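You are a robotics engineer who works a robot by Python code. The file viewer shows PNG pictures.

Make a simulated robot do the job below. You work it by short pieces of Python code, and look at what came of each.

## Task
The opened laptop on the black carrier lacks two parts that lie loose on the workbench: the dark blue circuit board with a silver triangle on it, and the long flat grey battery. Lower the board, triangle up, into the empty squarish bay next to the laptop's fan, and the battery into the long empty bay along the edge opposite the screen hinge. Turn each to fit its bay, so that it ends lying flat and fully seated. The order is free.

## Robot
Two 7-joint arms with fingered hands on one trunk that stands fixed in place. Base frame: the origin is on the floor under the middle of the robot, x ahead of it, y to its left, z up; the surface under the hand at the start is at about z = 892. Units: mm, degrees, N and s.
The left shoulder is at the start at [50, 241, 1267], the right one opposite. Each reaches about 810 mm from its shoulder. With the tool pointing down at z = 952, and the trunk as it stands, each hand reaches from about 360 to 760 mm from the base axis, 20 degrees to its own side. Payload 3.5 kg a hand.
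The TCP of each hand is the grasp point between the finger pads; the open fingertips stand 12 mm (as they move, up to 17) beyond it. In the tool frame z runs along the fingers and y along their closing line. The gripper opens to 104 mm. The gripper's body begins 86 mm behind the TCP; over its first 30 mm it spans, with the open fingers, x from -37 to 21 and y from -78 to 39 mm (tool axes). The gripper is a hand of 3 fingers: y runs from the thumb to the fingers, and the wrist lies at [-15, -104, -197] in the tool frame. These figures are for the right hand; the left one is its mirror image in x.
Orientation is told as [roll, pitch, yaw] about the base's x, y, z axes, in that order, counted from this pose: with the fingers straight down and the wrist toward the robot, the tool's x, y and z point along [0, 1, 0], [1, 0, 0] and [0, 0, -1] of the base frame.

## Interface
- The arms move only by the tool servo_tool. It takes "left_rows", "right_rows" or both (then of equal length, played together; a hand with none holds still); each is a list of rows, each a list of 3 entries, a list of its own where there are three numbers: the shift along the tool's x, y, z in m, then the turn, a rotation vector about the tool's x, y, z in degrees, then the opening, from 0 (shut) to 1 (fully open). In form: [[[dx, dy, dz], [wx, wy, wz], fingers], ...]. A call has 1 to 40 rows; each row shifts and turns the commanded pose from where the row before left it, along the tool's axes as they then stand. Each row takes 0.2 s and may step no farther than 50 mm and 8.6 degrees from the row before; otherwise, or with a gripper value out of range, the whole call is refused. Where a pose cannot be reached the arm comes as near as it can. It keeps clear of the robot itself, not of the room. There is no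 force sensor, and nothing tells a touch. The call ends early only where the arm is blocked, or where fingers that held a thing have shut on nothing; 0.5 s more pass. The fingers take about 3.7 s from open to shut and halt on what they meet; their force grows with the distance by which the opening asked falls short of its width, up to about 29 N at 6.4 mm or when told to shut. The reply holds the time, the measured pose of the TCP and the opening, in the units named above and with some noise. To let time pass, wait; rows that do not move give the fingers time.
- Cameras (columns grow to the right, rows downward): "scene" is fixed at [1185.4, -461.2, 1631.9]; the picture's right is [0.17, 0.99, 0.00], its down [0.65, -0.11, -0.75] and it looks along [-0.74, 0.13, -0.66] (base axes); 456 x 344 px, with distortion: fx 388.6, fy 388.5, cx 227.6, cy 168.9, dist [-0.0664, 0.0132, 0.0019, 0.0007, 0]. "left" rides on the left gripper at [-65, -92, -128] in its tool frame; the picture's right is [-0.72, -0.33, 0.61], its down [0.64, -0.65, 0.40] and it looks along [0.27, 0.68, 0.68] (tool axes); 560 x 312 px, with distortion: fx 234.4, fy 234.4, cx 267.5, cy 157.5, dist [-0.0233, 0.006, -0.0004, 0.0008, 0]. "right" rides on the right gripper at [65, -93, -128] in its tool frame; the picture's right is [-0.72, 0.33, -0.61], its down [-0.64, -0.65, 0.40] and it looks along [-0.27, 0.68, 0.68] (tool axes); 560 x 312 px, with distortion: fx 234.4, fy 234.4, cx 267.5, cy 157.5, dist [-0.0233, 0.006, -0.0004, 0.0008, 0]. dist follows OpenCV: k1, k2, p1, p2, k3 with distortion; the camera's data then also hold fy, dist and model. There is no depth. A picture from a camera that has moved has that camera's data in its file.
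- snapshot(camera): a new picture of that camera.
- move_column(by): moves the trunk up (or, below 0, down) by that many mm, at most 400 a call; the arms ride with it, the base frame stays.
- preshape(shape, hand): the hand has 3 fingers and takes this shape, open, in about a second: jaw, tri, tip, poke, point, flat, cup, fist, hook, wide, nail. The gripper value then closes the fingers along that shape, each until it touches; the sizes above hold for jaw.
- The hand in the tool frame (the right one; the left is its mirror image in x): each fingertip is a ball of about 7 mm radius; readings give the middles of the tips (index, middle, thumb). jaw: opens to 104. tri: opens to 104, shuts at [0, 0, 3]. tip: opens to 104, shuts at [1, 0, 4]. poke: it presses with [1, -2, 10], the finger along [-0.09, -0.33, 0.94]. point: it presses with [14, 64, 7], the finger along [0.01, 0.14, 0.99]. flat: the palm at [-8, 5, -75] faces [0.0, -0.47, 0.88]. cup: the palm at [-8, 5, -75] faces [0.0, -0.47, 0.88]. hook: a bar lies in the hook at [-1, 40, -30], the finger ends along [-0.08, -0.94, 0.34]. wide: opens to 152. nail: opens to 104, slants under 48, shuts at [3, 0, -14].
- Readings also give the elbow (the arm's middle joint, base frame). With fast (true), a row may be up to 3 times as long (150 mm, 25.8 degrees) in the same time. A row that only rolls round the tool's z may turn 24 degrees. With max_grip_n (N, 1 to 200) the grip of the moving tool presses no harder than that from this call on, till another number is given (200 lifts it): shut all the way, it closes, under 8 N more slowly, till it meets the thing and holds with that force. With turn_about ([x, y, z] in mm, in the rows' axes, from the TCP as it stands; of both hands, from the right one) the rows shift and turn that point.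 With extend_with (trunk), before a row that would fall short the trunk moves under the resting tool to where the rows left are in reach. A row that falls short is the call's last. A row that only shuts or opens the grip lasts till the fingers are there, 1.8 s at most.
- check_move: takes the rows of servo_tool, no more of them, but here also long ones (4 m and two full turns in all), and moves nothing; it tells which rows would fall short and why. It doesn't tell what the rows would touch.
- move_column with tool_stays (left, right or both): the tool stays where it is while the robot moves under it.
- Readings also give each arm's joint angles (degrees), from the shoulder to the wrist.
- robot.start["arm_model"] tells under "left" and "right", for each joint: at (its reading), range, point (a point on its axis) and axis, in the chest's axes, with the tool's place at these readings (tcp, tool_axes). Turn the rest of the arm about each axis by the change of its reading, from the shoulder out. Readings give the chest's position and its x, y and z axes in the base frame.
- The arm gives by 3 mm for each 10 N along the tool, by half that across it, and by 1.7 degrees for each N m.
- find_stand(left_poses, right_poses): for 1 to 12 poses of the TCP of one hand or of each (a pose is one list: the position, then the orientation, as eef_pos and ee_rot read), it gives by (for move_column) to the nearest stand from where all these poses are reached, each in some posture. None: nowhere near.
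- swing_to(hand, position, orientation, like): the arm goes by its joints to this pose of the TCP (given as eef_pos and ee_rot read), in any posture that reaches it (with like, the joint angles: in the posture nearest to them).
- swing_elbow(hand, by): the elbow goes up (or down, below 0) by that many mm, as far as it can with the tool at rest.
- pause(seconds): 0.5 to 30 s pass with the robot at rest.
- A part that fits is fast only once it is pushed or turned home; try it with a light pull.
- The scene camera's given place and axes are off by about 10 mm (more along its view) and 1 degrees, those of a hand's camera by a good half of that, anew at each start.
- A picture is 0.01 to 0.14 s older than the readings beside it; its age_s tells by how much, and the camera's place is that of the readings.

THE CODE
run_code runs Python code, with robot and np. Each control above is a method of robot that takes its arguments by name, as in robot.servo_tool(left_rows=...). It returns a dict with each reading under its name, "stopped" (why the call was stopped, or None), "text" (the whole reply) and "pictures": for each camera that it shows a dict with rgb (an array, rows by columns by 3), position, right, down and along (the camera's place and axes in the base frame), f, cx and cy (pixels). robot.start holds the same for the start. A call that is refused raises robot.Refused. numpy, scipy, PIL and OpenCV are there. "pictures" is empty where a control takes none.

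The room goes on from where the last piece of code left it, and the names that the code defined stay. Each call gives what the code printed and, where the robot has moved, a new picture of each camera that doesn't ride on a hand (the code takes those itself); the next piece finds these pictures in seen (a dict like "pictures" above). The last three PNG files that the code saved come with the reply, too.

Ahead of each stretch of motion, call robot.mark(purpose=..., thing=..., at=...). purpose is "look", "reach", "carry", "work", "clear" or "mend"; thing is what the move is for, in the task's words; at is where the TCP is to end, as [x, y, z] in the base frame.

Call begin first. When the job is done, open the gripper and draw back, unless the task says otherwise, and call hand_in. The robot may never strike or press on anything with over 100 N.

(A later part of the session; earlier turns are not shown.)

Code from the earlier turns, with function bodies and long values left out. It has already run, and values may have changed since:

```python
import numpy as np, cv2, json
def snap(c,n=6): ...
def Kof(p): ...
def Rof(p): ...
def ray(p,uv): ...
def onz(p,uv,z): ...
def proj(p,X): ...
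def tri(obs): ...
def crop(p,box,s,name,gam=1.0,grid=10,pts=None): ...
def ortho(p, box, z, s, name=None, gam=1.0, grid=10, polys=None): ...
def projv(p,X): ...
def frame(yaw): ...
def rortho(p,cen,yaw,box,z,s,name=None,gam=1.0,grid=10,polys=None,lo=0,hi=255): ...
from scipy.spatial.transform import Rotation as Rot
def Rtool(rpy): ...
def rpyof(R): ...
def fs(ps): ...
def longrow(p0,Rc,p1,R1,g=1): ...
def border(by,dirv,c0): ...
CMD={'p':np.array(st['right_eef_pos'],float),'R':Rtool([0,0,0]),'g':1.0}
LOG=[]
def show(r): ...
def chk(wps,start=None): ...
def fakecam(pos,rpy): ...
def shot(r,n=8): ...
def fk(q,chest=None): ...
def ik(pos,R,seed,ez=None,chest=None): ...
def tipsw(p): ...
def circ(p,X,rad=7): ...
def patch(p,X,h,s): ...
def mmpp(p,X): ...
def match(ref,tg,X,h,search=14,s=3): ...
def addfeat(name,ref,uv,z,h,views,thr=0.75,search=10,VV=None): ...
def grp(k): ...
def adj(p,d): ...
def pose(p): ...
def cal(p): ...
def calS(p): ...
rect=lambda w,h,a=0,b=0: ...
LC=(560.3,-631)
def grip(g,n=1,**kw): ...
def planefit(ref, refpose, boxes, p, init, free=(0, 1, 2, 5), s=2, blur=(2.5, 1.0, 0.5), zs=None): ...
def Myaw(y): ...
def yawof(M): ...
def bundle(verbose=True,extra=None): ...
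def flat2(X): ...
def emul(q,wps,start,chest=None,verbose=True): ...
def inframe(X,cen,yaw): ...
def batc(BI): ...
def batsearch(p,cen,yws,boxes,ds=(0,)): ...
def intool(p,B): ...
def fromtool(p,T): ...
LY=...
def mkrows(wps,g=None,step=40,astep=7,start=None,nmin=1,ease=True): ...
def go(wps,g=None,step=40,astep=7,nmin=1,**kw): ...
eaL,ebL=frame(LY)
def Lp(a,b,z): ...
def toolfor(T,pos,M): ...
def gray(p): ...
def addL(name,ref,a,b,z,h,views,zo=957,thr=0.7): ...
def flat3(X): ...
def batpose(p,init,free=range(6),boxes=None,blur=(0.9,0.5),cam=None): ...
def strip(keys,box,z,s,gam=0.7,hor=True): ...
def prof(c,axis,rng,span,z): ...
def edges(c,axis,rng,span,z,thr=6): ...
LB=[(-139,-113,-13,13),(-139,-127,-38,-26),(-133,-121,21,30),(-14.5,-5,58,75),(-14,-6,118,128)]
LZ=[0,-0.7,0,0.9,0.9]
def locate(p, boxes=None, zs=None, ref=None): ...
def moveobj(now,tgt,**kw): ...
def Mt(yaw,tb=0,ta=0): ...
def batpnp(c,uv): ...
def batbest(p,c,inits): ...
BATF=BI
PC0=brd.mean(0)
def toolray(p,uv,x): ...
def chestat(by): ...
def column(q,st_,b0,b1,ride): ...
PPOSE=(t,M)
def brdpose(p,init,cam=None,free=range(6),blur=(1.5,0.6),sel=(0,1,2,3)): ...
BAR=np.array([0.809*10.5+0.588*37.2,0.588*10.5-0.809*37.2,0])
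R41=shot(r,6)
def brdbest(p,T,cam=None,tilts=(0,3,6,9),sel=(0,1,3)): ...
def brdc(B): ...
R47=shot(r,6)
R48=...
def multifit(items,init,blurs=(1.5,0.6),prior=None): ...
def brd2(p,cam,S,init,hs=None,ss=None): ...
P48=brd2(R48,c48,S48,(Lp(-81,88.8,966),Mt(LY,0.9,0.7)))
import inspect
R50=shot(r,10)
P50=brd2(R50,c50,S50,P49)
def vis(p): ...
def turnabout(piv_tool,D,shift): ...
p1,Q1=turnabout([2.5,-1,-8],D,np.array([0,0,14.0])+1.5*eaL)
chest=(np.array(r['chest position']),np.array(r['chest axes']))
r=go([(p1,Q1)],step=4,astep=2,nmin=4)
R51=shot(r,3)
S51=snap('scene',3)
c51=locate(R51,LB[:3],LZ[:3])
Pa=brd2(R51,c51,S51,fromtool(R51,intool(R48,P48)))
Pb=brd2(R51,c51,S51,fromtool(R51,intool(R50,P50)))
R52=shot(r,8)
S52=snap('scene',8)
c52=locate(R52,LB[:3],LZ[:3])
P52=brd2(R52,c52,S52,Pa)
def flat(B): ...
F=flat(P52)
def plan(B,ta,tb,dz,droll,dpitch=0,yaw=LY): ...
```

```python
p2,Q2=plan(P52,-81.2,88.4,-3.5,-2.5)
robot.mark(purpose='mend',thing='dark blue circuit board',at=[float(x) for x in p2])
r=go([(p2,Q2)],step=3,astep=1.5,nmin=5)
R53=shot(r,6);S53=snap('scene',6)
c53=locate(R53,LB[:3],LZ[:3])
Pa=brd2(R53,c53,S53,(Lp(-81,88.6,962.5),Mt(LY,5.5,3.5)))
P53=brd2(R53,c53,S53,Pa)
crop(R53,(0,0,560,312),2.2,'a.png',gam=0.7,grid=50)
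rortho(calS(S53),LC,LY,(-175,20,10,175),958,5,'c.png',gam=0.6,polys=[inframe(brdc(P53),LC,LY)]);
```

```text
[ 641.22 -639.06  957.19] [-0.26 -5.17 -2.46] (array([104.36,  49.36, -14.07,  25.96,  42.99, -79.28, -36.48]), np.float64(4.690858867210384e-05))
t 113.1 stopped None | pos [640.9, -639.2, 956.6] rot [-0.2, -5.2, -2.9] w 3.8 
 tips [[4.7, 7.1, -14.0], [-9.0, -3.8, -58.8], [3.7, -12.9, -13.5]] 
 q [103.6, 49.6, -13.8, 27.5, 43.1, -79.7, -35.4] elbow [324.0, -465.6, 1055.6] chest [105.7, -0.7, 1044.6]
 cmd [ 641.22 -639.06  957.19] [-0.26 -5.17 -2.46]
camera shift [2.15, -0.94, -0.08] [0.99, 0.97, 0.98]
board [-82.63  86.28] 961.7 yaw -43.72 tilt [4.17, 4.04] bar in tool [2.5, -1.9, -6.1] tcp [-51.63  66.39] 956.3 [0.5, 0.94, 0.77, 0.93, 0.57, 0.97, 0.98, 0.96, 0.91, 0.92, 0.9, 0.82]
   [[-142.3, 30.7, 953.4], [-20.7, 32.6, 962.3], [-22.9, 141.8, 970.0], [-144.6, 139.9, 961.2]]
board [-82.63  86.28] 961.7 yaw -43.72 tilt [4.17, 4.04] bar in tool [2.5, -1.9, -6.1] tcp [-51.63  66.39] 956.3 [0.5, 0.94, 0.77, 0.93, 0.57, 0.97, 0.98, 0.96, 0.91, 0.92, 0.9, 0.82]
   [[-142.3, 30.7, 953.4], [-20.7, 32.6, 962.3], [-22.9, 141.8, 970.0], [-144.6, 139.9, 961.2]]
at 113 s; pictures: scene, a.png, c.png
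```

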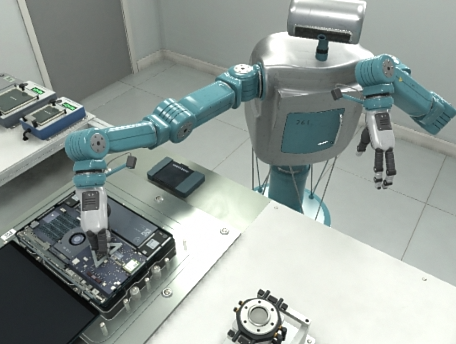

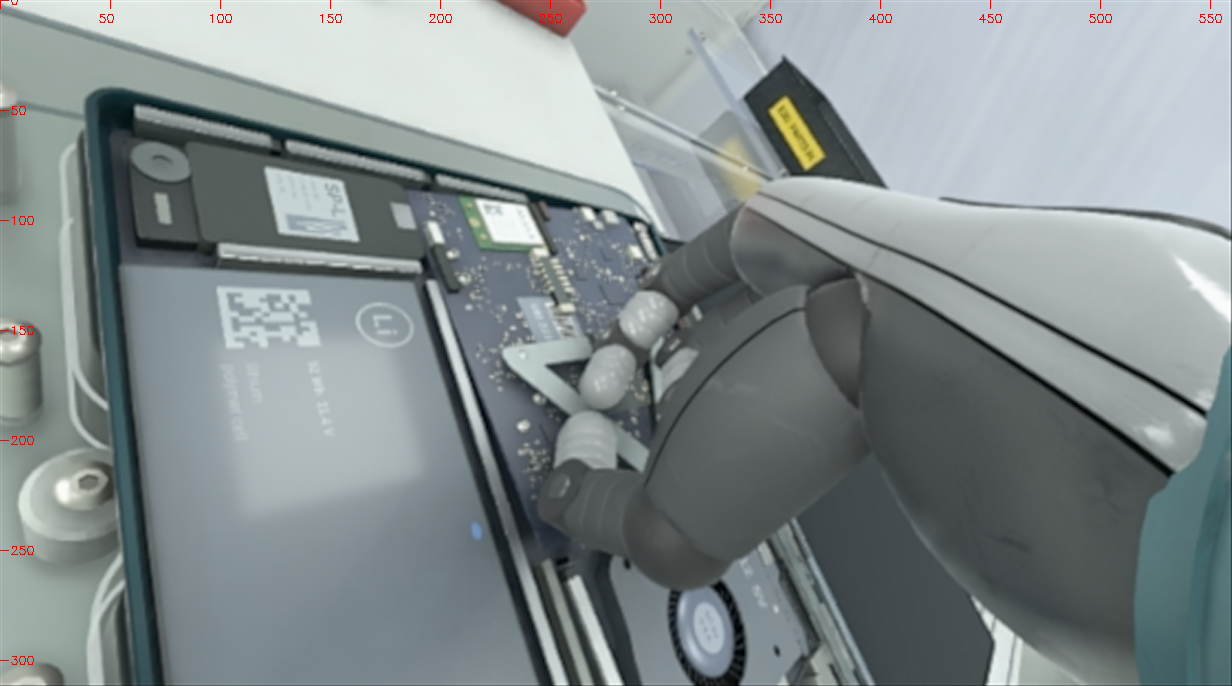

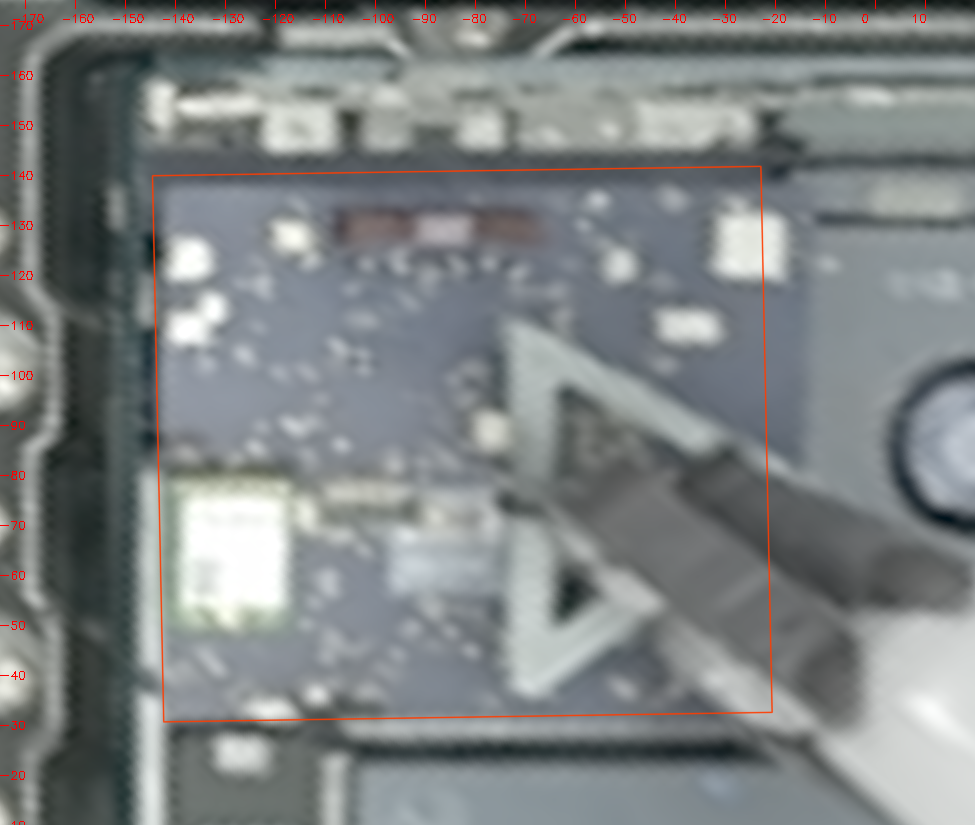

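```python
pa,Qa=plan(P53,-81.0,88.4,-1.0,0.3)
pb,Qb=plan(P53,-81.0,88.4,-4.5,1.0)
robot.mark(purpose='carry',thing='dark blue circuit board',at=[float(x) for x in pb+[0,0,-4.5]])
r=go([(pa,Qa),(pb,Qb)],step=1.5,astep=1.0,nmin=4)
R54=shot(r,6);S54=snap('scene',6)
c54=locate(R54,LB[:3],LZ[:3])
Pa=brd2(R54,c54,S54,(Lp(-81,88.4,958),Mt(LY,2.5,2)))
P54=brd2(R54,c54,S54,Pa)
crop(R54,(0,0,560,312),2.2,'a.png',gam=0.7,grid=50)
rortho(calS(S54),LC,LY,(-175,20,10,175),957,5,'c.png',gam=0.6,polys=[inframe(brdc(P54),LC,LY)]);
```

```text
[ 641.52 -641.98  956.18] [ 0.04 -5.17 -3.52] (array([105.38,  49.16, -14.39,  24.19,  42.35, -78.33, -36.31]), np.float64(4.937540202769369e-05))
[ 641.53 -641.88  952.65] [ 0.74 -5.17 -3.58] (array([105.81,  49.05, -14.25,  22.69,  42.52, -77.85, -36.86]), np.float64(7.681760555410415e-05))
t 114.8 stopped None | pos [642.2, -642.6, 952.3] rot [1.1, -5.5, -3.9] w 4.3 
 tips [[4.7, 7.1, -14.0], [-9.0, -3.8, -58.8], [2.7, -12.8, -14.7]] 
 q [105.5, 49.2, -13.9, 23.5, 42.7, -78.1, -36.3] elbow [326.8, -464.8, 1062.1] chest [105.6, -0.3, 1044.6]
 cmd [ 641.53 -641.88  952.65] [ 0.74 -5.17 -3.58]
camera shift [1.69, -0.53, -0.08] [0.99, 0.96, 0.97]
board [-82.65  87.44] 959.1 yaw -41.67 tilt [2.26, 3.48] bar in tool [2.4, -1.8, -6.3] tcp [-50.84  68.58] 952.7 [0.53, 0.94, 0.78, 0.94, 0.6, 0.97, 0.98, 0.94, 0.91, 0.91, 0.89, 0.8]
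   [[-140.4, 29.6, 953.3], [-18.7, 36.2, 958.2], [-24.9, 145.3, 964.8], [-146.6, 138.7, 960.0]]
board [-82.65  87.44] 959.1 yaw -41.67 tilt [2.26, 3.48] bar in tool [2.4, -1.8, -6.3] tcp [-50.84  68.58] 952.7 [0.53, 0.94, 0.78, 0.94, 0.6, 0.97, 0.98, 0.94, 0.91, 0.91, 0.89, 0.8]
   [[-140.4, 29.6, 953.3], [-18.7, 36.2, 958.2], [-24.9, 145.3, 964.8], [-146.6, 138.7, 960.0]]
at 115 s; pictures: scene, a.png, c.png
```

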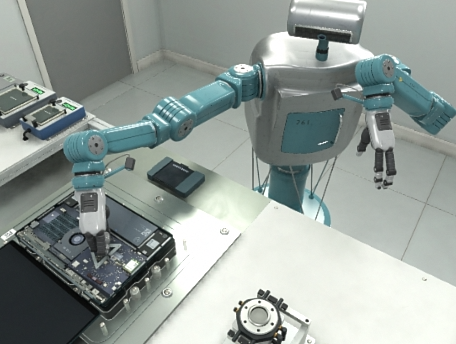

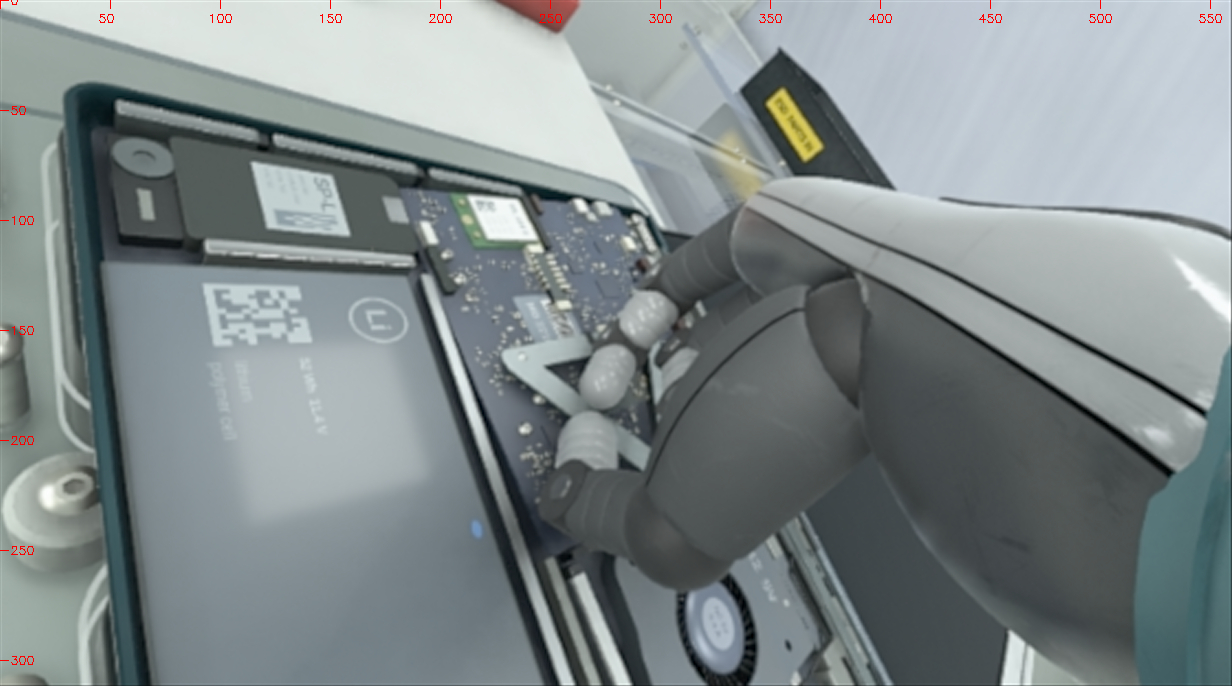

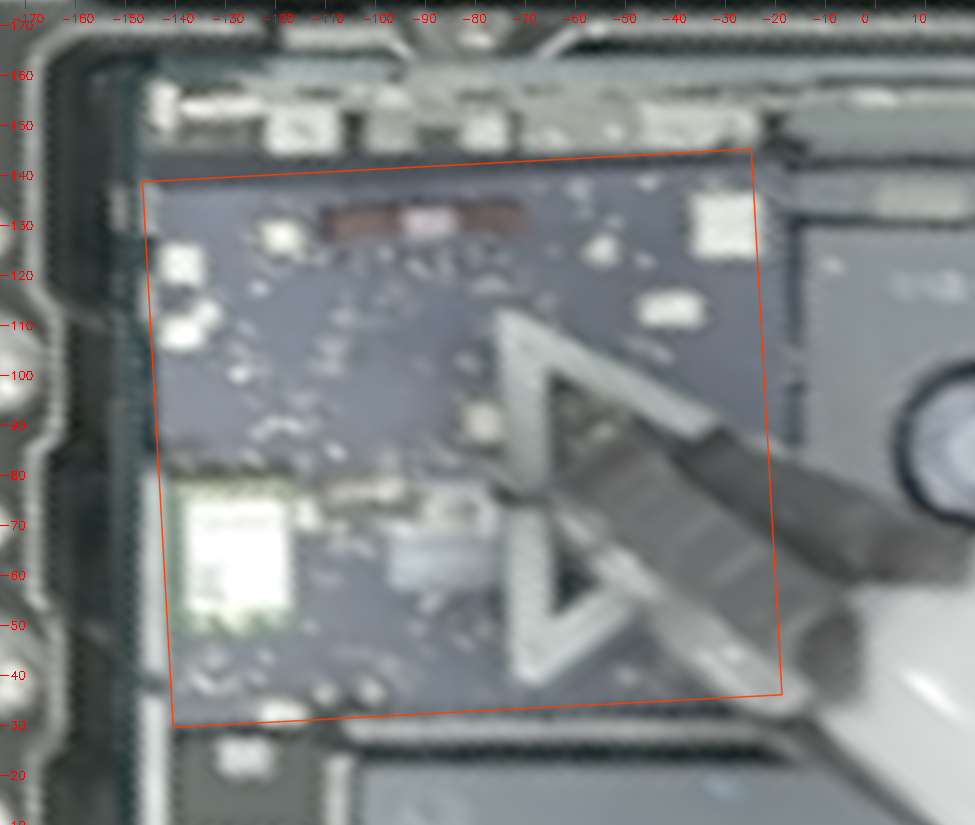

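```python
pa,Qa=plan(P54,-80.8,86.0,0.2,0.5)
Qa=Rot.from_rotvec([0,0,-0.8],degrees=True).as_matrix()@Qa
robot.mark(purpose='mend',thing='dark blue circuit board',at=[float(x) for x in pa])
r=go([(pa,Qa)],step=1.5,astep=1.2,nmin=4)
R55=shot(r,6);S55=snap('scene',6)
c55=locate(R55,LB[:3],LZ[:3])
Pa=brd2(R55,c55,S55,(Lp(-81,86,959),Mt(LY,3,2.3)))
P55=brd2(R55,c55,S55,Pa)
crop(R55,(0,0,560,312),2.2,'a.png',gam=0.7,grid=50)
rortho(calS(S55),LC,LY,(-175,20,10,175),957,5,'c.png',gam=0.6,polys=[inframe(brdc(P55),LC,LY)]);
```

```text
[ 639.12 -642.35  952.83] [ 1.24 -5.17 -6.78] (array([100.49,  50.42, -12.85,  30.58,  43.01, -79.45, -30.43]), np.float64(8.180541192896419e-05))
t 116.3 stopped None | pos [639.4, -642.4, 953.4] rot [1.3, -5.3, -7.6] w 3.5 
 tips [[4.1, 8.6, -13.9], [-9.0, -3.8, -58.8], [2.7, -13.0, -15.0]] 
 q [99.8, 50.6, -12.7, 32.0, 42.9, -79.7, -29.1] elbow [324.7, -470.2, 1041.2] chest [105.7, -0.4, 1044.5]
 cmd [ 639.12 -642.35  952.83] [ 1.24 -5.17 -7.58]
camera shift [2.79, -1.38, -0.8] [0.99, 0.96, 0.97]
board [-78.13  89.41] 956.4 yaw -46.54 tilt [3.03, 0.01] bar in tool [1.6, -2.0, -6.0] tcp [-48.87  67.51] 952.2 [0.68, 0.93, 0.76, 0.94, 0.54, 0.97, 0.97, 0.93, 0.92, 0.94, 0.91, 0.81]
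   [[-140.6, 36.4, 953.1], [-18.8, 32.9, 959.6], [-15.7, 142.4, 959.6], [-137.5, 145.9, 953.1]]
board [-78.13  89.41] 956.4 yaw -46.54 tilt [3.03, 0.01] bar in tool [1.6, -2.0, -6.0] tcp [-48.87  67.51] 952.2 [0.68, 0.93, 0.76, 0.94, 0.54, 0.97, 0.97, 0.93, 0.92, 0.94, 0.91, 0.81]
   [[-140.6, 36.4, 953.1], [-18.8, 32.9, 959.6], [-15.7, 142.4, 959.6], [-137.5, 145.9, 953.1]]
at 116 s; pictures: scene, a.png, c.png
```

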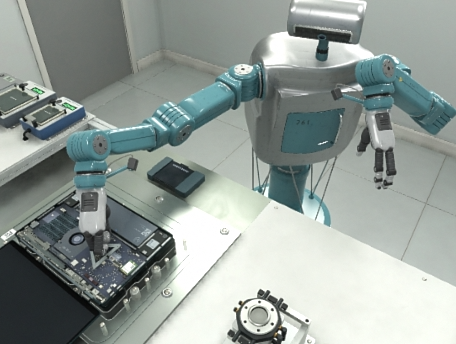

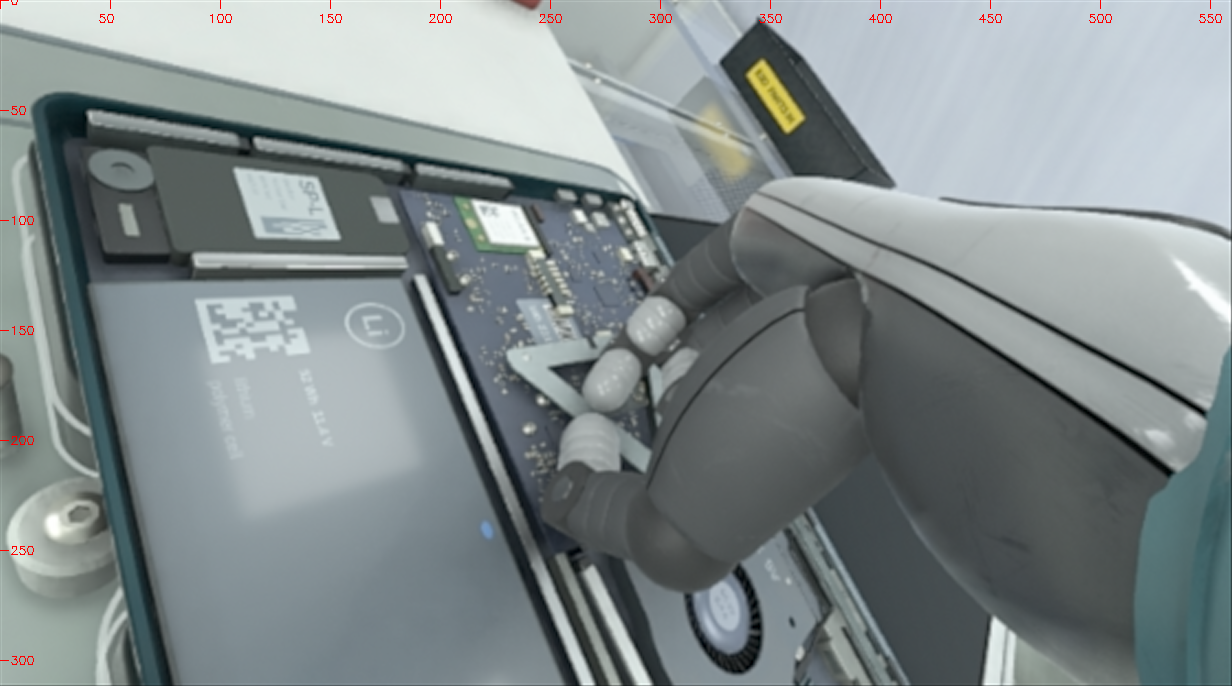

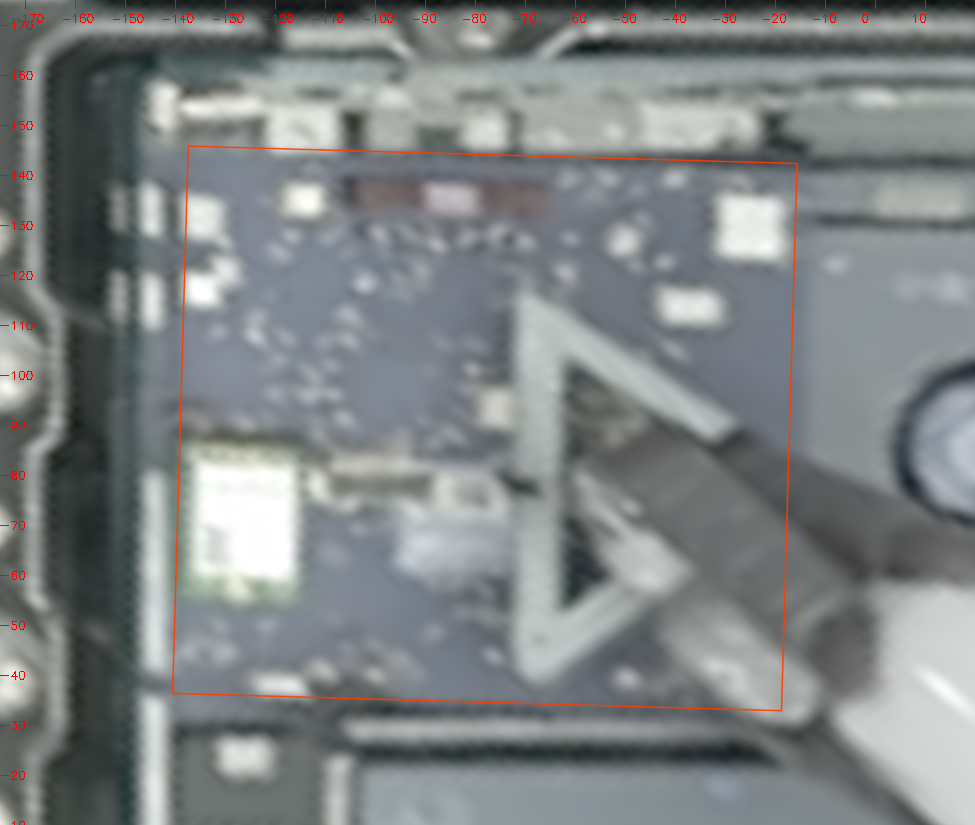

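```python
pa,Qa=plan(P55,-82.0,88.4,0.0,0.5,yaw=-45.1)
pb,Qb=plan(P55,-82.0,88.4,-3.0,1.5,yaw=-45.1)
robot.mark(purpose='carry',thing='dark blue circuit board',at=[float(x) for x in pb+[0,0,-3]])
r=go([(pa,Qa),(pb,Qb)],step=1.5,astep=1.2,nmin=5)
R56=shot(r,6);S56=snap('scene',6)
c56=locate(R56,LB[:3],LZ[:3])
Pa=brd2(R56,c56,S56,(Lp(-81.5,88.4,954.5),Mt(LY,0,1.3)))
P56=brd2(R56,c56,S56,Pa)
crop(R56,(0,0,560,312),2.2,'a.png',gam=0.7,grid=50)
rortho(calS(S56),LC,LY,(-175,20,10,175),954,5,'c.png',gam=0.6,polys=[inframe(brdc(P56),LC,LY)]);
```

```text
[ 641.08 -638.91  952.81] [ 1.74 -5.17 -6.19] (array([101.2 ,  49.99, -12.85,  29.48,  43.13, -79.47, -31.08]), np.float64(2.784125640706547e-05))
[ 641.09 -638.77  949.77] [ 2.75 -5.17 -6.28] (array([101.86,  49.84, -12.66,  27.67,  43.35, -79.06, -31.7 ]), np.float64(4.857609773798853e-05))
t 118.3 stopped None | pos [642.2, -639.7, 950.1] rot [2.8, -5.3, -6.6] w 3.6 
 tips [[3.7, 6.6, -13.3], [-9.0, -3.8, -58.8], [2.7, -13.0, -15.0]] 
 q [101.0, 50.1, -12.4, 29.3, 43.5, -79.4, -30.7] elbow [325.8, -465.9, 1043.8] chest [105.8, -0.7, 1044.5]
 cmd [ 641.09 -638.77  949.77] [ 2.75 -5.17 -6.28]
camera shift [1.21, -1.09, -0.89] [0.99, 0.97, 0.97]
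board [-80.83  88.22] 954.1 yaw -46.51 tilt [0.99, -0.3] bar in tool [1.6, -1.9, -6.0] tcp [-51.64  66.23] 948.9 [0.61, 0.93, 0.77, 0.94, 0.57, 0.97, 0.98, 0.94, 0.88, 0.89, 0.94, 0.83]
   [[-143.3, 35.2, 953.4], [-21.4, 31.8, 955.5], [-18.3, 141.2, 954.9], [-140.3, 144.7, 952.8]]
board [-80.83  88.22] 954.1 yaw -46.51 tilt [0.99, -0.3] bar in tool [1.6, -1.9, -6.0] tcp [-51.64  66.23] 948.9 [0.61, 0.93, 0.77, 0.94, 0.57, 0.97, 0.98, 0.94, 0.88, 0.89, 0.94, 0.83]
   [[-143.3, 35.2, 953.4], [-21.4, 31.8, 955.5], [-18.3, 141.2, 954.9], [-140.3, 144.7, 952.8]]
at 118 s; pictures: scene, a.png, c.png
```

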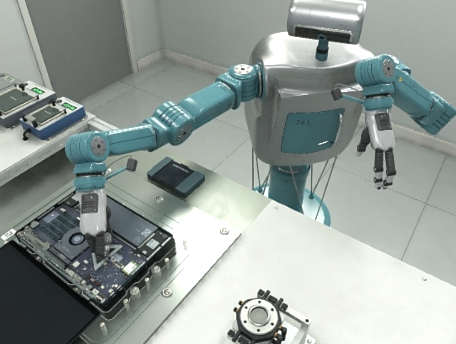

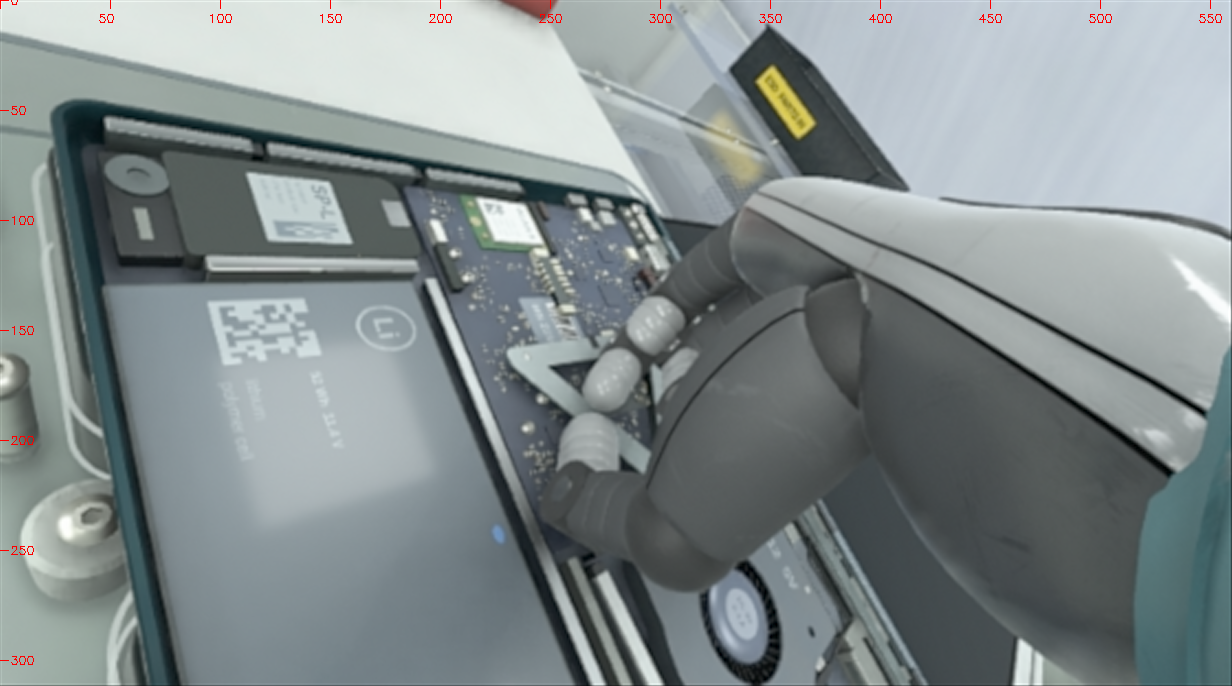

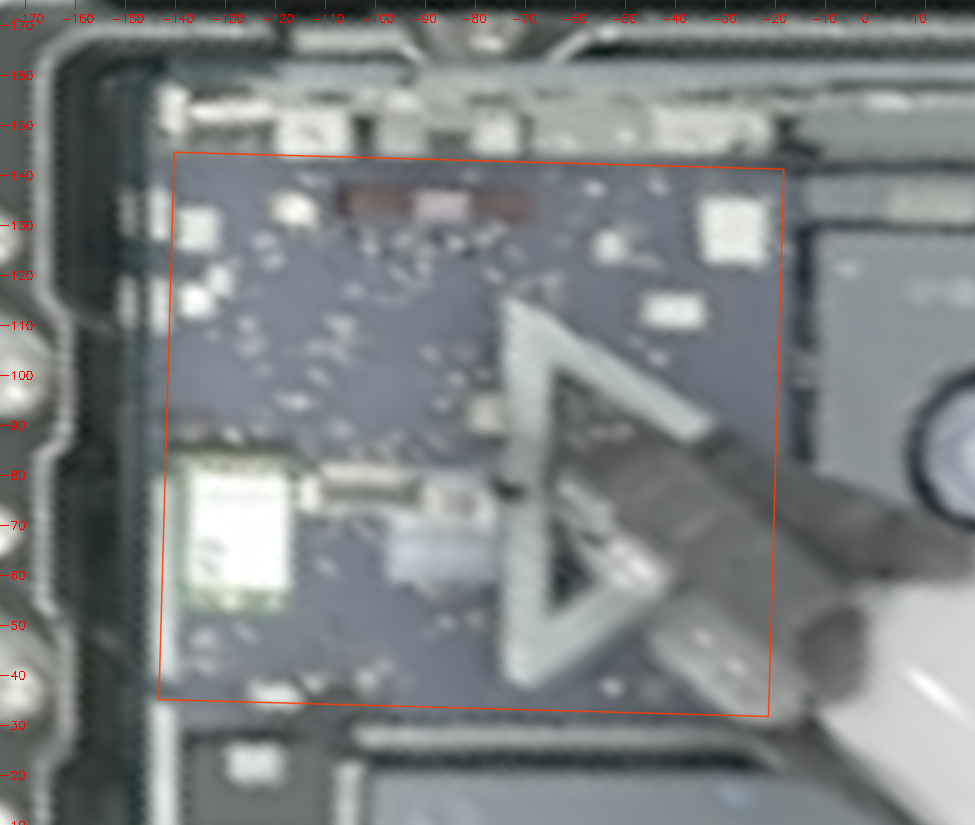

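```python
pa,Qa=plan(P56,-80.9,88.6,-0.7,0.2,yaw=-45.0)
pb,Qb=plan(P56,-80.9,88.6,-2.8,0.5,yaw=-45.0)
robot.mark(purpose='carry',thing='dark blue circuit board',at=[float(x) for x in pb])
r=go([(pa,Qa),(pb,Qb)],step=1.2,astep=0.8,nmin=4)
R57=shot(r,8);S57=snap('scene',8)
c57=locate(R57,LB[:3],LZ[:3])
Pa=brd2(R57,c57,S57,(Lp(-81,88.4,953.1),Mt(-45.3,0,0)))
P57=brd2(R57,c57,S57,Pa)
crop(R57,(0,0,560,312),2.2,'a.png',gam=0.7,grid=50)
rortho(calS(S57),LC,LY,(-175,20,10,175),953,5,'c.png',gam=0.6,polys=[inframe(brdc(P57),LC,LY)]);
```

```text
[ 641.43 -638.93  949.06] [ 2.95 -5.16 -4.8 ] (array([105.27,  49.11, -13.31,  22.44,  42.95, -78.06, -35.36]), np.float64(0.00012725842036145882))
[ 641.43 -638.89  946.95] [ 3.25 -5.16 -4.82] (array([105.28,  49.09, -13.19,  21.92,  43.09, -77.84, -35.57]), np.float64(0.00013997471395987872))
t 119.6 stopped None | pos [641.6, -640.6, 948.5] rot [3.2, -5.5, -4.9] w 3.4 
 tips [[4.7, 7.9, -12.9], [-9.0, -3.8, -58.8], [2.7, -13.3, -14.4]] 
 q [105.2, 49.3, -13.1, 22.7, 43.1, -78.1, -35.1] elbow [325.9, -465.8, 1060.9] chest [105.3, -0.5, 1044.6]
 cmd [ 641.43 -638.89  946.95] [ 3.25 -5.16 -4.82]
camera shift [1.91, -0.63, -0.95] [0.99, 0.96, 0.97]
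board [-82.44  87.29] 953.2 yaw -44.64 tilt [0.34, -0.2] bar in tool [2.8, -1.9, -5.6] tcp [-51.68  67.01] 947.9 [0.39, 0.94, 0.78, 0.95, 0.52, 0.97, 0.98, 0.93, 0.85, 0.92, 0.93, 0.75]
   [[-143.2, 32.3, 953.1], [-21.2, 32.8, 953.8], [-21.7, 142.3, 953.4], [-143.7, 141.8, 952.7]]
board [-82.44  87.29] 953.2 yaw -44.64 tilt [0.34, -0.2] bar in tool [2.8, -1.9, -5.6] tcp [-51.68  67.01] 947.9 [0.39, 0.94, 0.78, 0.95, 0.52, 0.97, 0.98, 0.93, 0.85, 0.92, 0.93, 0.75]
   [[-143.2, 32.3, 953.1], [-21.2, 32.8, 953.8], [-21.7, 142.3, 953.4], [-143.7, 141.8, 952.7]]
at 120 s; pictures: scene, a.png, c.png
```

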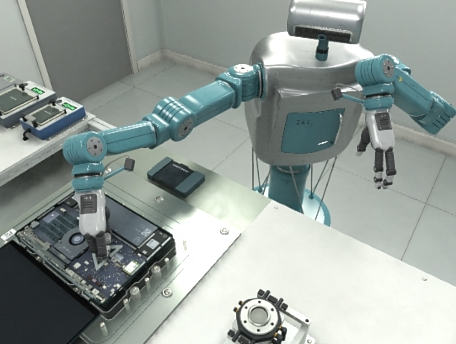

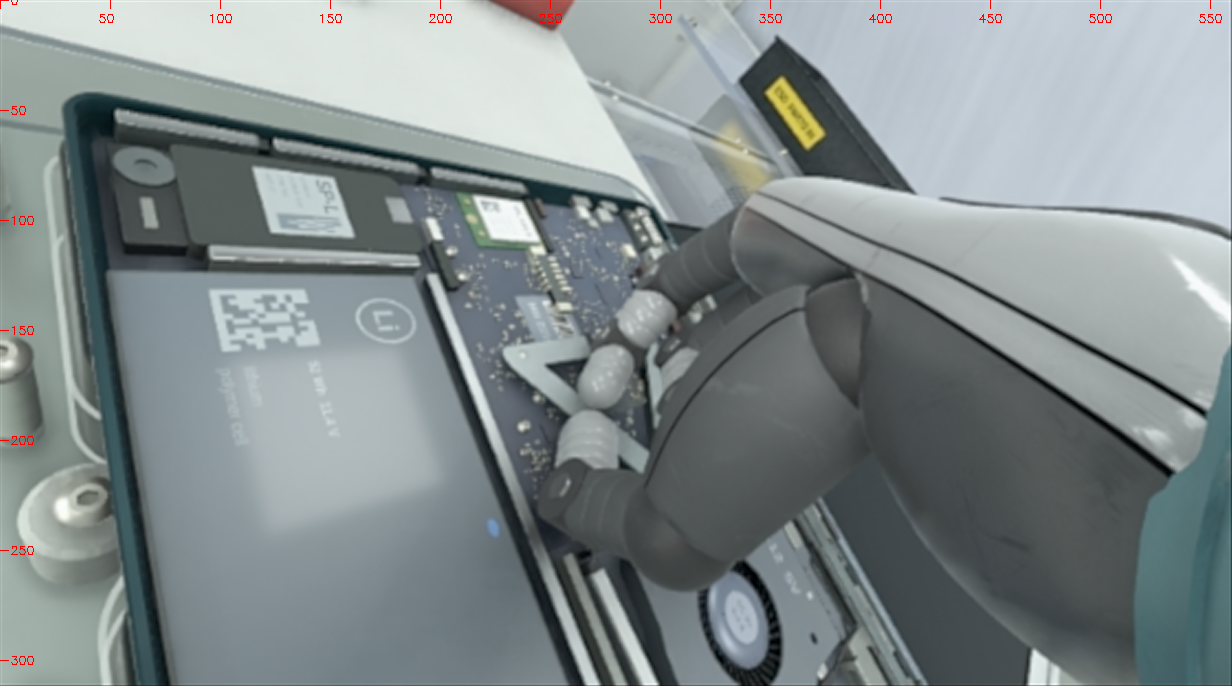

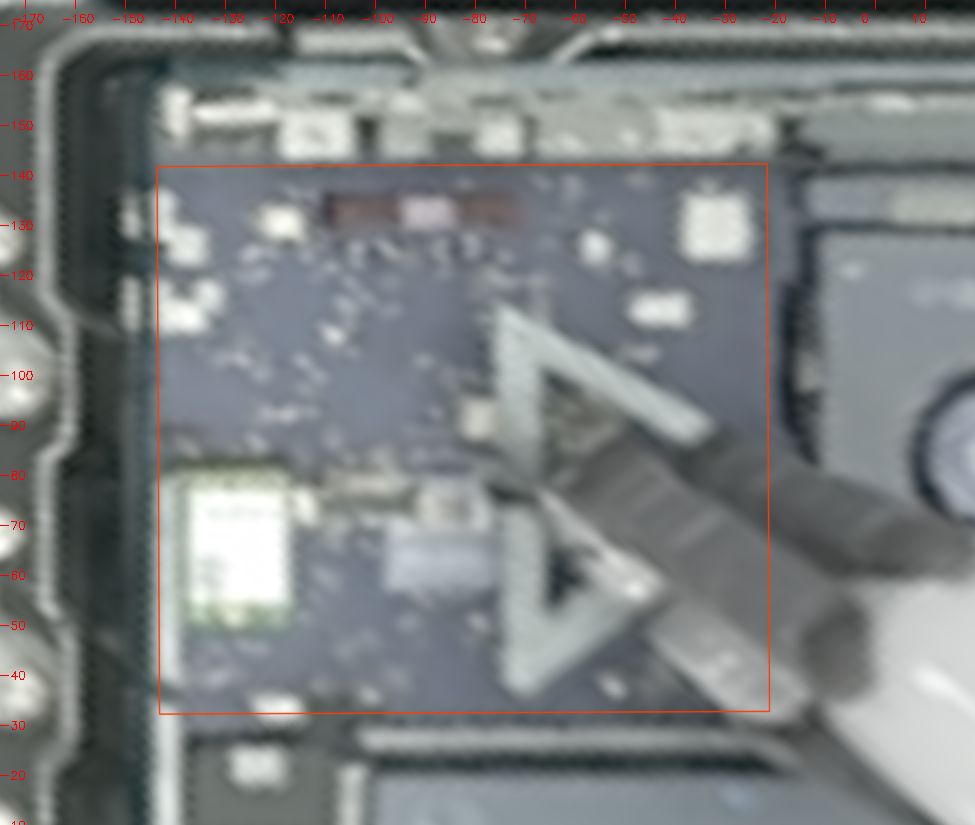

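```python
print('PPOSE',PPOSE[0],'PC0',PC0,'BATF',BATF[0] if isinstance(BATF,tuple) else BATF)
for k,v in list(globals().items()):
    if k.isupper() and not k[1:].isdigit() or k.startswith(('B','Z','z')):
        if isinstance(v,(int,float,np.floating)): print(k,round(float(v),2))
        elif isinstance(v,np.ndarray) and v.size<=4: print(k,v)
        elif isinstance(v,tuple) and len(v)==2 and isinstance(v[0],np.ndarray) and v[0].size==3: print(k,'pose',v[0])
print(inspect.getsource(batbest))
crop(R47,(150,90,260,260),7,'a.png',gam=0.5,grid=20)
crop(R53,(175,70,270,265),6,'b.png',gam=0.5,grid=20)
crop(R41,(130,60,330,300),5,'c.png',gam=0.6,grid=20)
```

```text
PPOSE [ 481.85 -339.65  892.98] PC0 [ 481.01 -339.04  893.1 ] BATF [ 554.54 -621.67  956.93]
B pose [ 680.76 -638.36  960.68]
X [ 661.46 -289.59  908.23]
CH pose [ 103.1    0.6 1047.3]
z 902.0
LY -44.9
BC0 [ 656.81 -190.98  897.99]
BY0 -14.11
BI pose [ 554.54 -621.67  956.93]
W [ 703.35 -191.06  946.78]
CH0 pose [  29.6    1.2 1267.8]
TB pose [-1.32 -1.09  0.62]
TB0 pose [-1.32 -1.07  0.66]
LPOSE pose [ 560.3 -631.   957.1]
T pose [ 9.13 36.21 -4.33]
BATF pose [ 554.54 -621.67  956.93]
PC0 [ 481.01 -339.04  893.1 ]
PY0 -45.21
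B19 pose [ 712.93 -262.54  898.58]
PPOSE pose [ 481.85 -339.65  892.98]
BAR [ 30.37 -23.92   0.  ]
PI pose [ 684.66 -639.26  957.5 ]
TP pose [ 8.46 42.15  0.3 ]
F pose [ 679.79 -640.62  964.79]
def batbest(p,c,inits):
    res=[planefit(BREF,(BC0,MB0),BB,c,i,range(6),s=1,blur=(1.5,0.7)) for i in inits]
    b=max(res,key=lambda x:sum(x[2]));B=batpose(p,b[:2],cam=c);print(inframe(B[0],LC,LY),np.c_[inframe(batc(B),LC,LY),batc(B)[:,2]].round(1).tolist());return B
at 120 s; pictures: a.png, b.png, c.png
```

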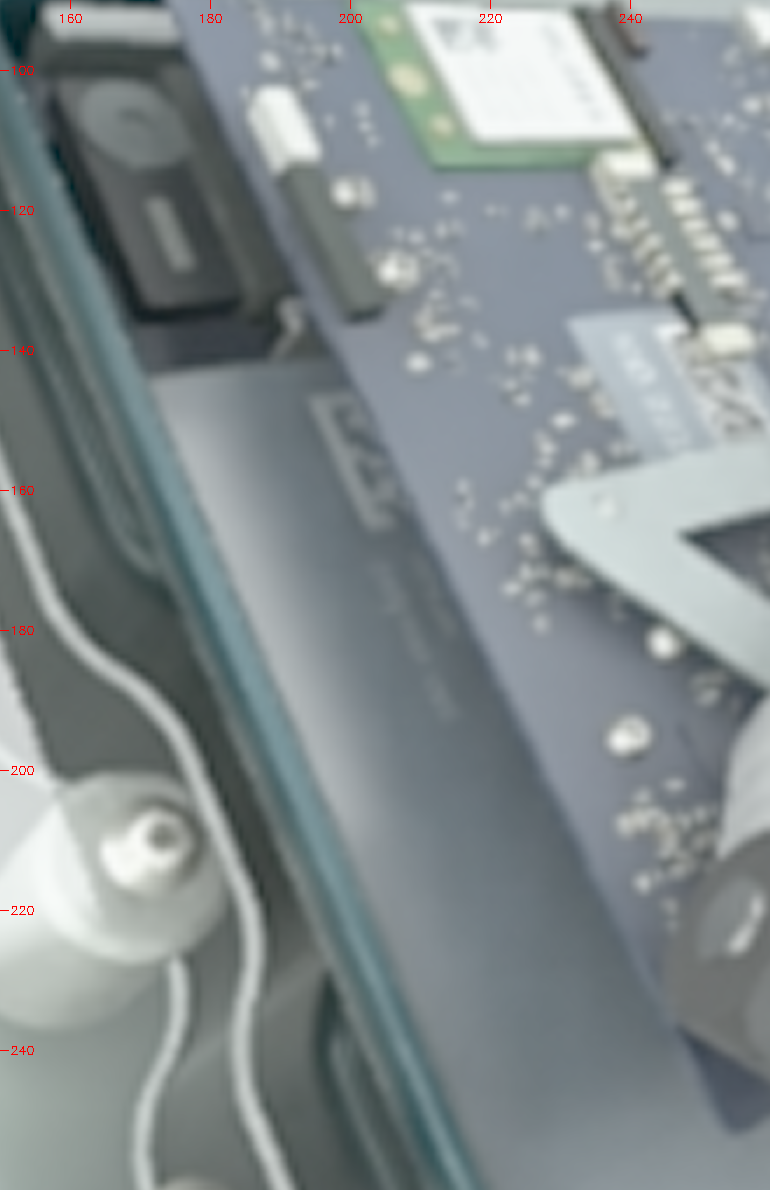

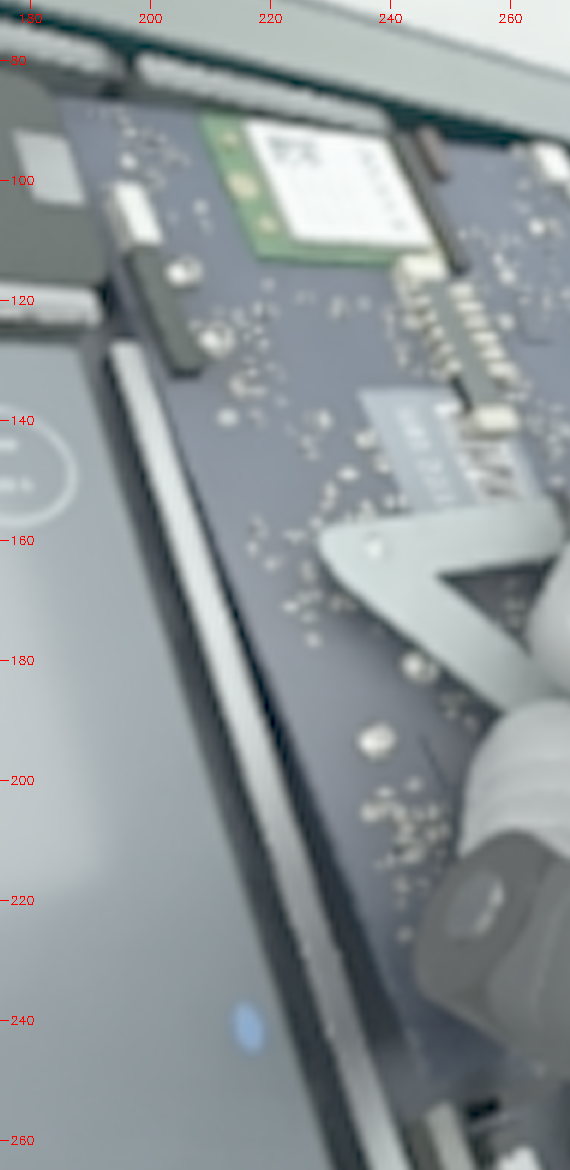

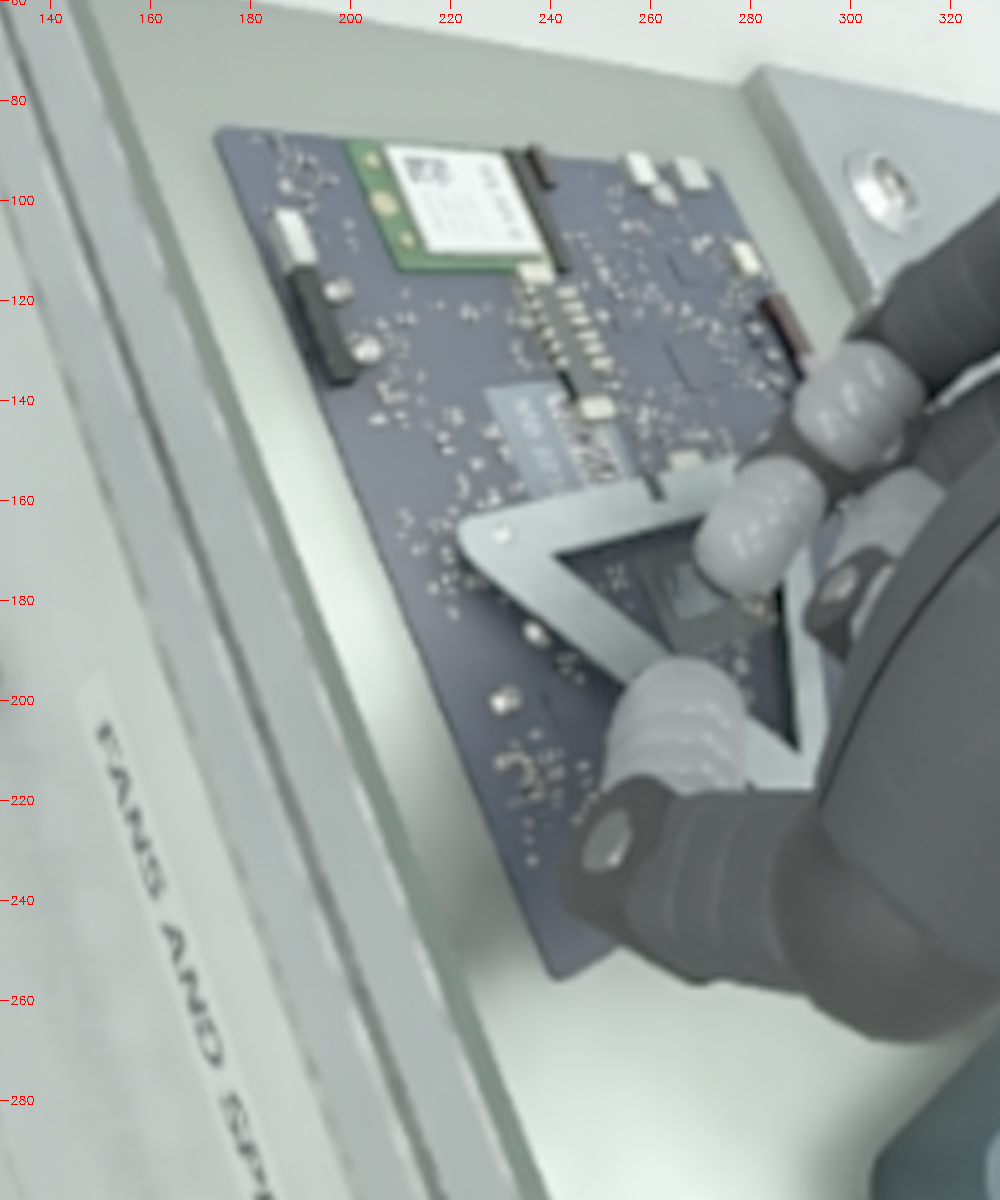

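```python
pp=CMD['p']+np.array([0,0,-2.0])+0.6*eaL+0.4*ebL
robot.mark(purpose='work',thing='dark blue circuit board',at=[float(x) for x in pp])
r=go([(pp,CMD['R'])],step=1.0,nmin=2)
R58=shot(r,8);S58=snap('scene',8)
c58=locate(R58,LB[:3],LZ[:3])
P58=brd2(R58,c58,S58,P57)
crop(R58,(0,0,560,312),2.2,'a.png',gam=0.7,grid=50)
print(((tipsw(R58)-P58[0])@P58[1]).round(1))
for k in (41,42,43):
    p=globals()[f'R{k}'];print(k,p['cmd']['g'],p['rpy'],((tipsw(p)-PPOSE[0])@PPOSE[1]).round(1).tolist(),p['tips'].tolist())
```

```text
t 120.6 stopped None | pos [641.3, -640.4, 948.3] rot [3.2, -5.8, -5.1] w 3.6 
 tips [[4.7, 7.9, -12.9], [-9.0, -3.8, -58.8], [2.7, -13.3, -14.4]] 
 q [103.4, 49.7, -12.5, 25.0, 43.7, -78.5, -34.3] elbow [324.4, -469.7, 1054.0] chest [104.5, -1.4, 1044.0]
 cmd [ 641.29 -639.6   944.95] [ 3.25 -5.16 -4.82]
camera shift [2.23, -0.96, -0.9] [0.99, 0.96, 0.97]
board [-82.43  87.12] 953.1 yaw -44.71 tilt [0.33, -0.34] bar in tool [2.8, -1.7, -5.7] tcp [-51.54  66.59] 947.8 [0.41, 0.94, 0.8, 0.94, 0.54, 0.97, 0.98, 0.94, 0.87, 0.92, 0.94, 0.75]
   [[-143.3, 32.2, 953.0], [-21.3, 32.6, 953.7], [-21.6, 142.1, 953.1], [-143.6, 141.7, 952.4]]
[[ 24.4 -20.1   9.6]
 [ 47.5 -22.4  53.1]
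 [ 39.5 -35.1   8.7]]
41 0.16 [-0.1 -2.9 -9. ] [[19.7, -9.2, 19.7], [42.6, -19.8, 51.2], [40.3, -35.0, 19.2]] [[3.3, 16.4, -14.3], [-8.8, -4.1, -46.9], [2.1, -16.6, -15.5]]
42 0.16 [ 0.  -3.  -8.9] [[19.5, -13.1, 7.5], [41.8, -23.1, 40.4], [39.4, -38.4, 8.4]] [[3.1, 15.5, -12.9], [-8.8, -4.1, -46.9], [2.1, -16.6, -15.5]]
43 0.0 [ 0.  -3.3 -8.9] [[23.5, -20.3, 7.8], [41.9, -23.5, 45.0], [36.2, -36.8, 7.5]] [[3.7, 7.7, -13.9], [-9.1, -3.8, -51.8], [3.2, -13.1, -14.7]]
at 121 s; pictures: scene, a.png
```

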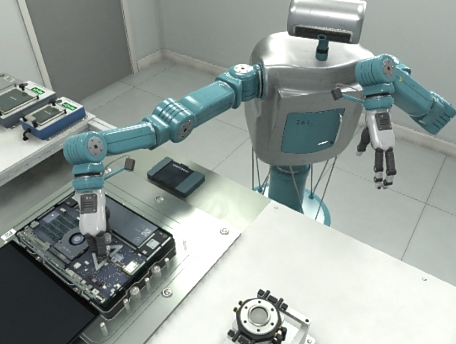

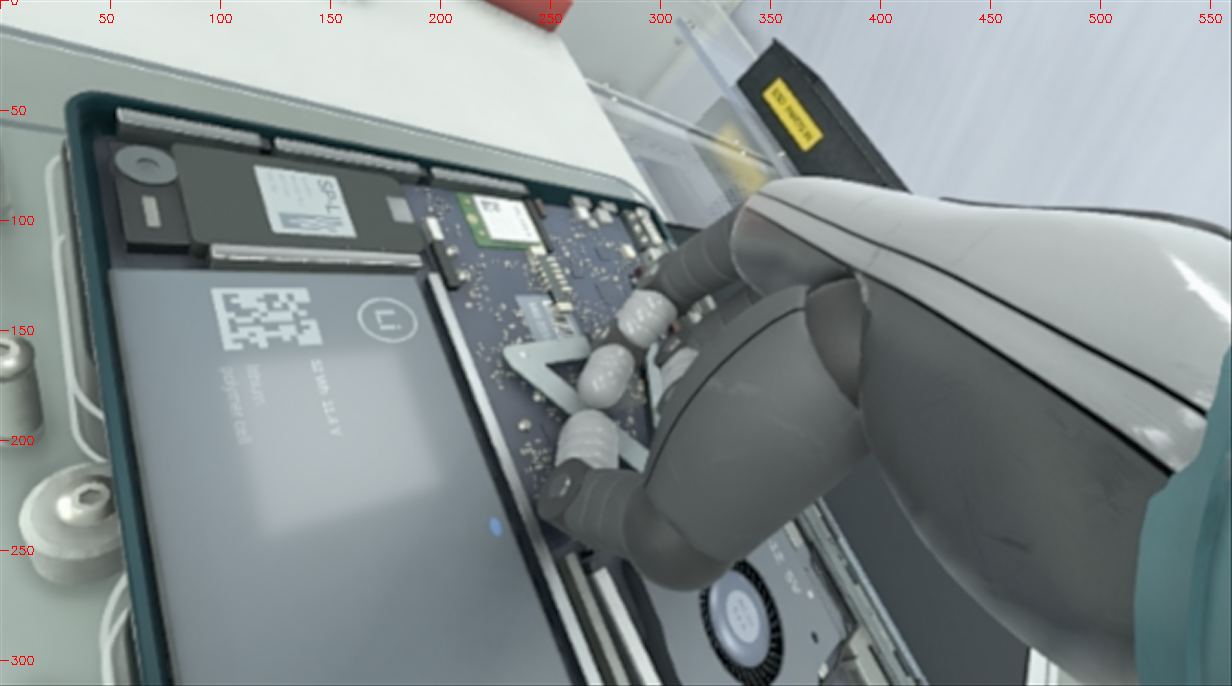

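```python
p0=CMD['p'].copy();Q0=CMD['R'].copy();yh=Q0[:,1]*[1,1,0]
pu=p0+np.array([0,0,3.2]);pl=p0+np.array([0,0,8.0])-1.5*yh;ph=p0+np.array([0,0,45.0])-8*yh-10*ebL
robot.mark(purpose='clear',thing='dark blue circuit board',at=[float(x) for x in ph])
rows1,e1=mkrows([(pu,Q0)],0.15,step=1.2,nmin=3,ease=False)
rows2,e2=mkrows([(pl,Q0),(p0+np.array([0,0,18.0])-2.5*yh,Q0),(ph,(1.5,-5,-5))],0.15,step=8,start=e1)
rows=rows1+[[[0,0,0],[0,0,0],0.15]]*2+rows2
tx=robot.check_move(right_rows=rows)['text'];print(len(rows),tx[:300])
if tx.startswith('every'):
    r=robot.servo_tool(right_rows=rows);CMD.update(e2);LOG.append(r);show(r)
    R59=shot(r,8);S59=snap('scene',8)
    c59=locate(R59,LB[:3],LZ[:3])
    P59=brd2(R59,c59,S59,P58)
    crop(R59,(0,0,560,312),2.2,'a.png',gam=0.7,grid=50)
    rortho(calS(S59),LC,LY,(-175,20,10,175),953,5,'c.png',gam=0.6,polys=[inframe(brdc(P59),LC,LY)]);
```

```text
14 every row is in reach
right fingertips at the last pose, as now bent (base frame): [[634.0, -628.0, 1004.0], [618.0, -642.0, 1048.0], [613.0, -628.0, 1004.0]]
t 123.7 stopped None | pos [626.6, -633.0, 989.2] rot [1.9, -4.9, -4.8] w 15.2 
 tips [[3.0, 14.9, -13.2], [-9.2, -4.7, -48.0], [3.2, -16.7, -15.1]] 
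 q [103.6, 51.1, -12.9, 34.8, 42.7, -86.5, -29.2] elbow [318.9, -472.3, 1057.8] chest [105.0, -1.4, 1043.8]
camera shift [1.84, -0.08, 0.75] [0.99, 0.98, 0.98]
board [-82.09  87.31] 953.3 yaw -44.42 tilt [0.15, -0.31] bar in tool [-7.0, 10.4, 37.2] tcp [-47.18  49.6 ] 989.9 [0.76, 0.95, 0.89, 0.94, 0.58, 0.96, 0.97, 0.87, 0.87, 0.91, 0.92, 0.77]
   [[-142.6, 32.0, 953.4], [-20.6, 33.1, 953.8], [-21.6, 142.6, 953.2], [-143.6, 141.5, 952.8]]
at 124 s; pictures: scene, a.png, c.png
```

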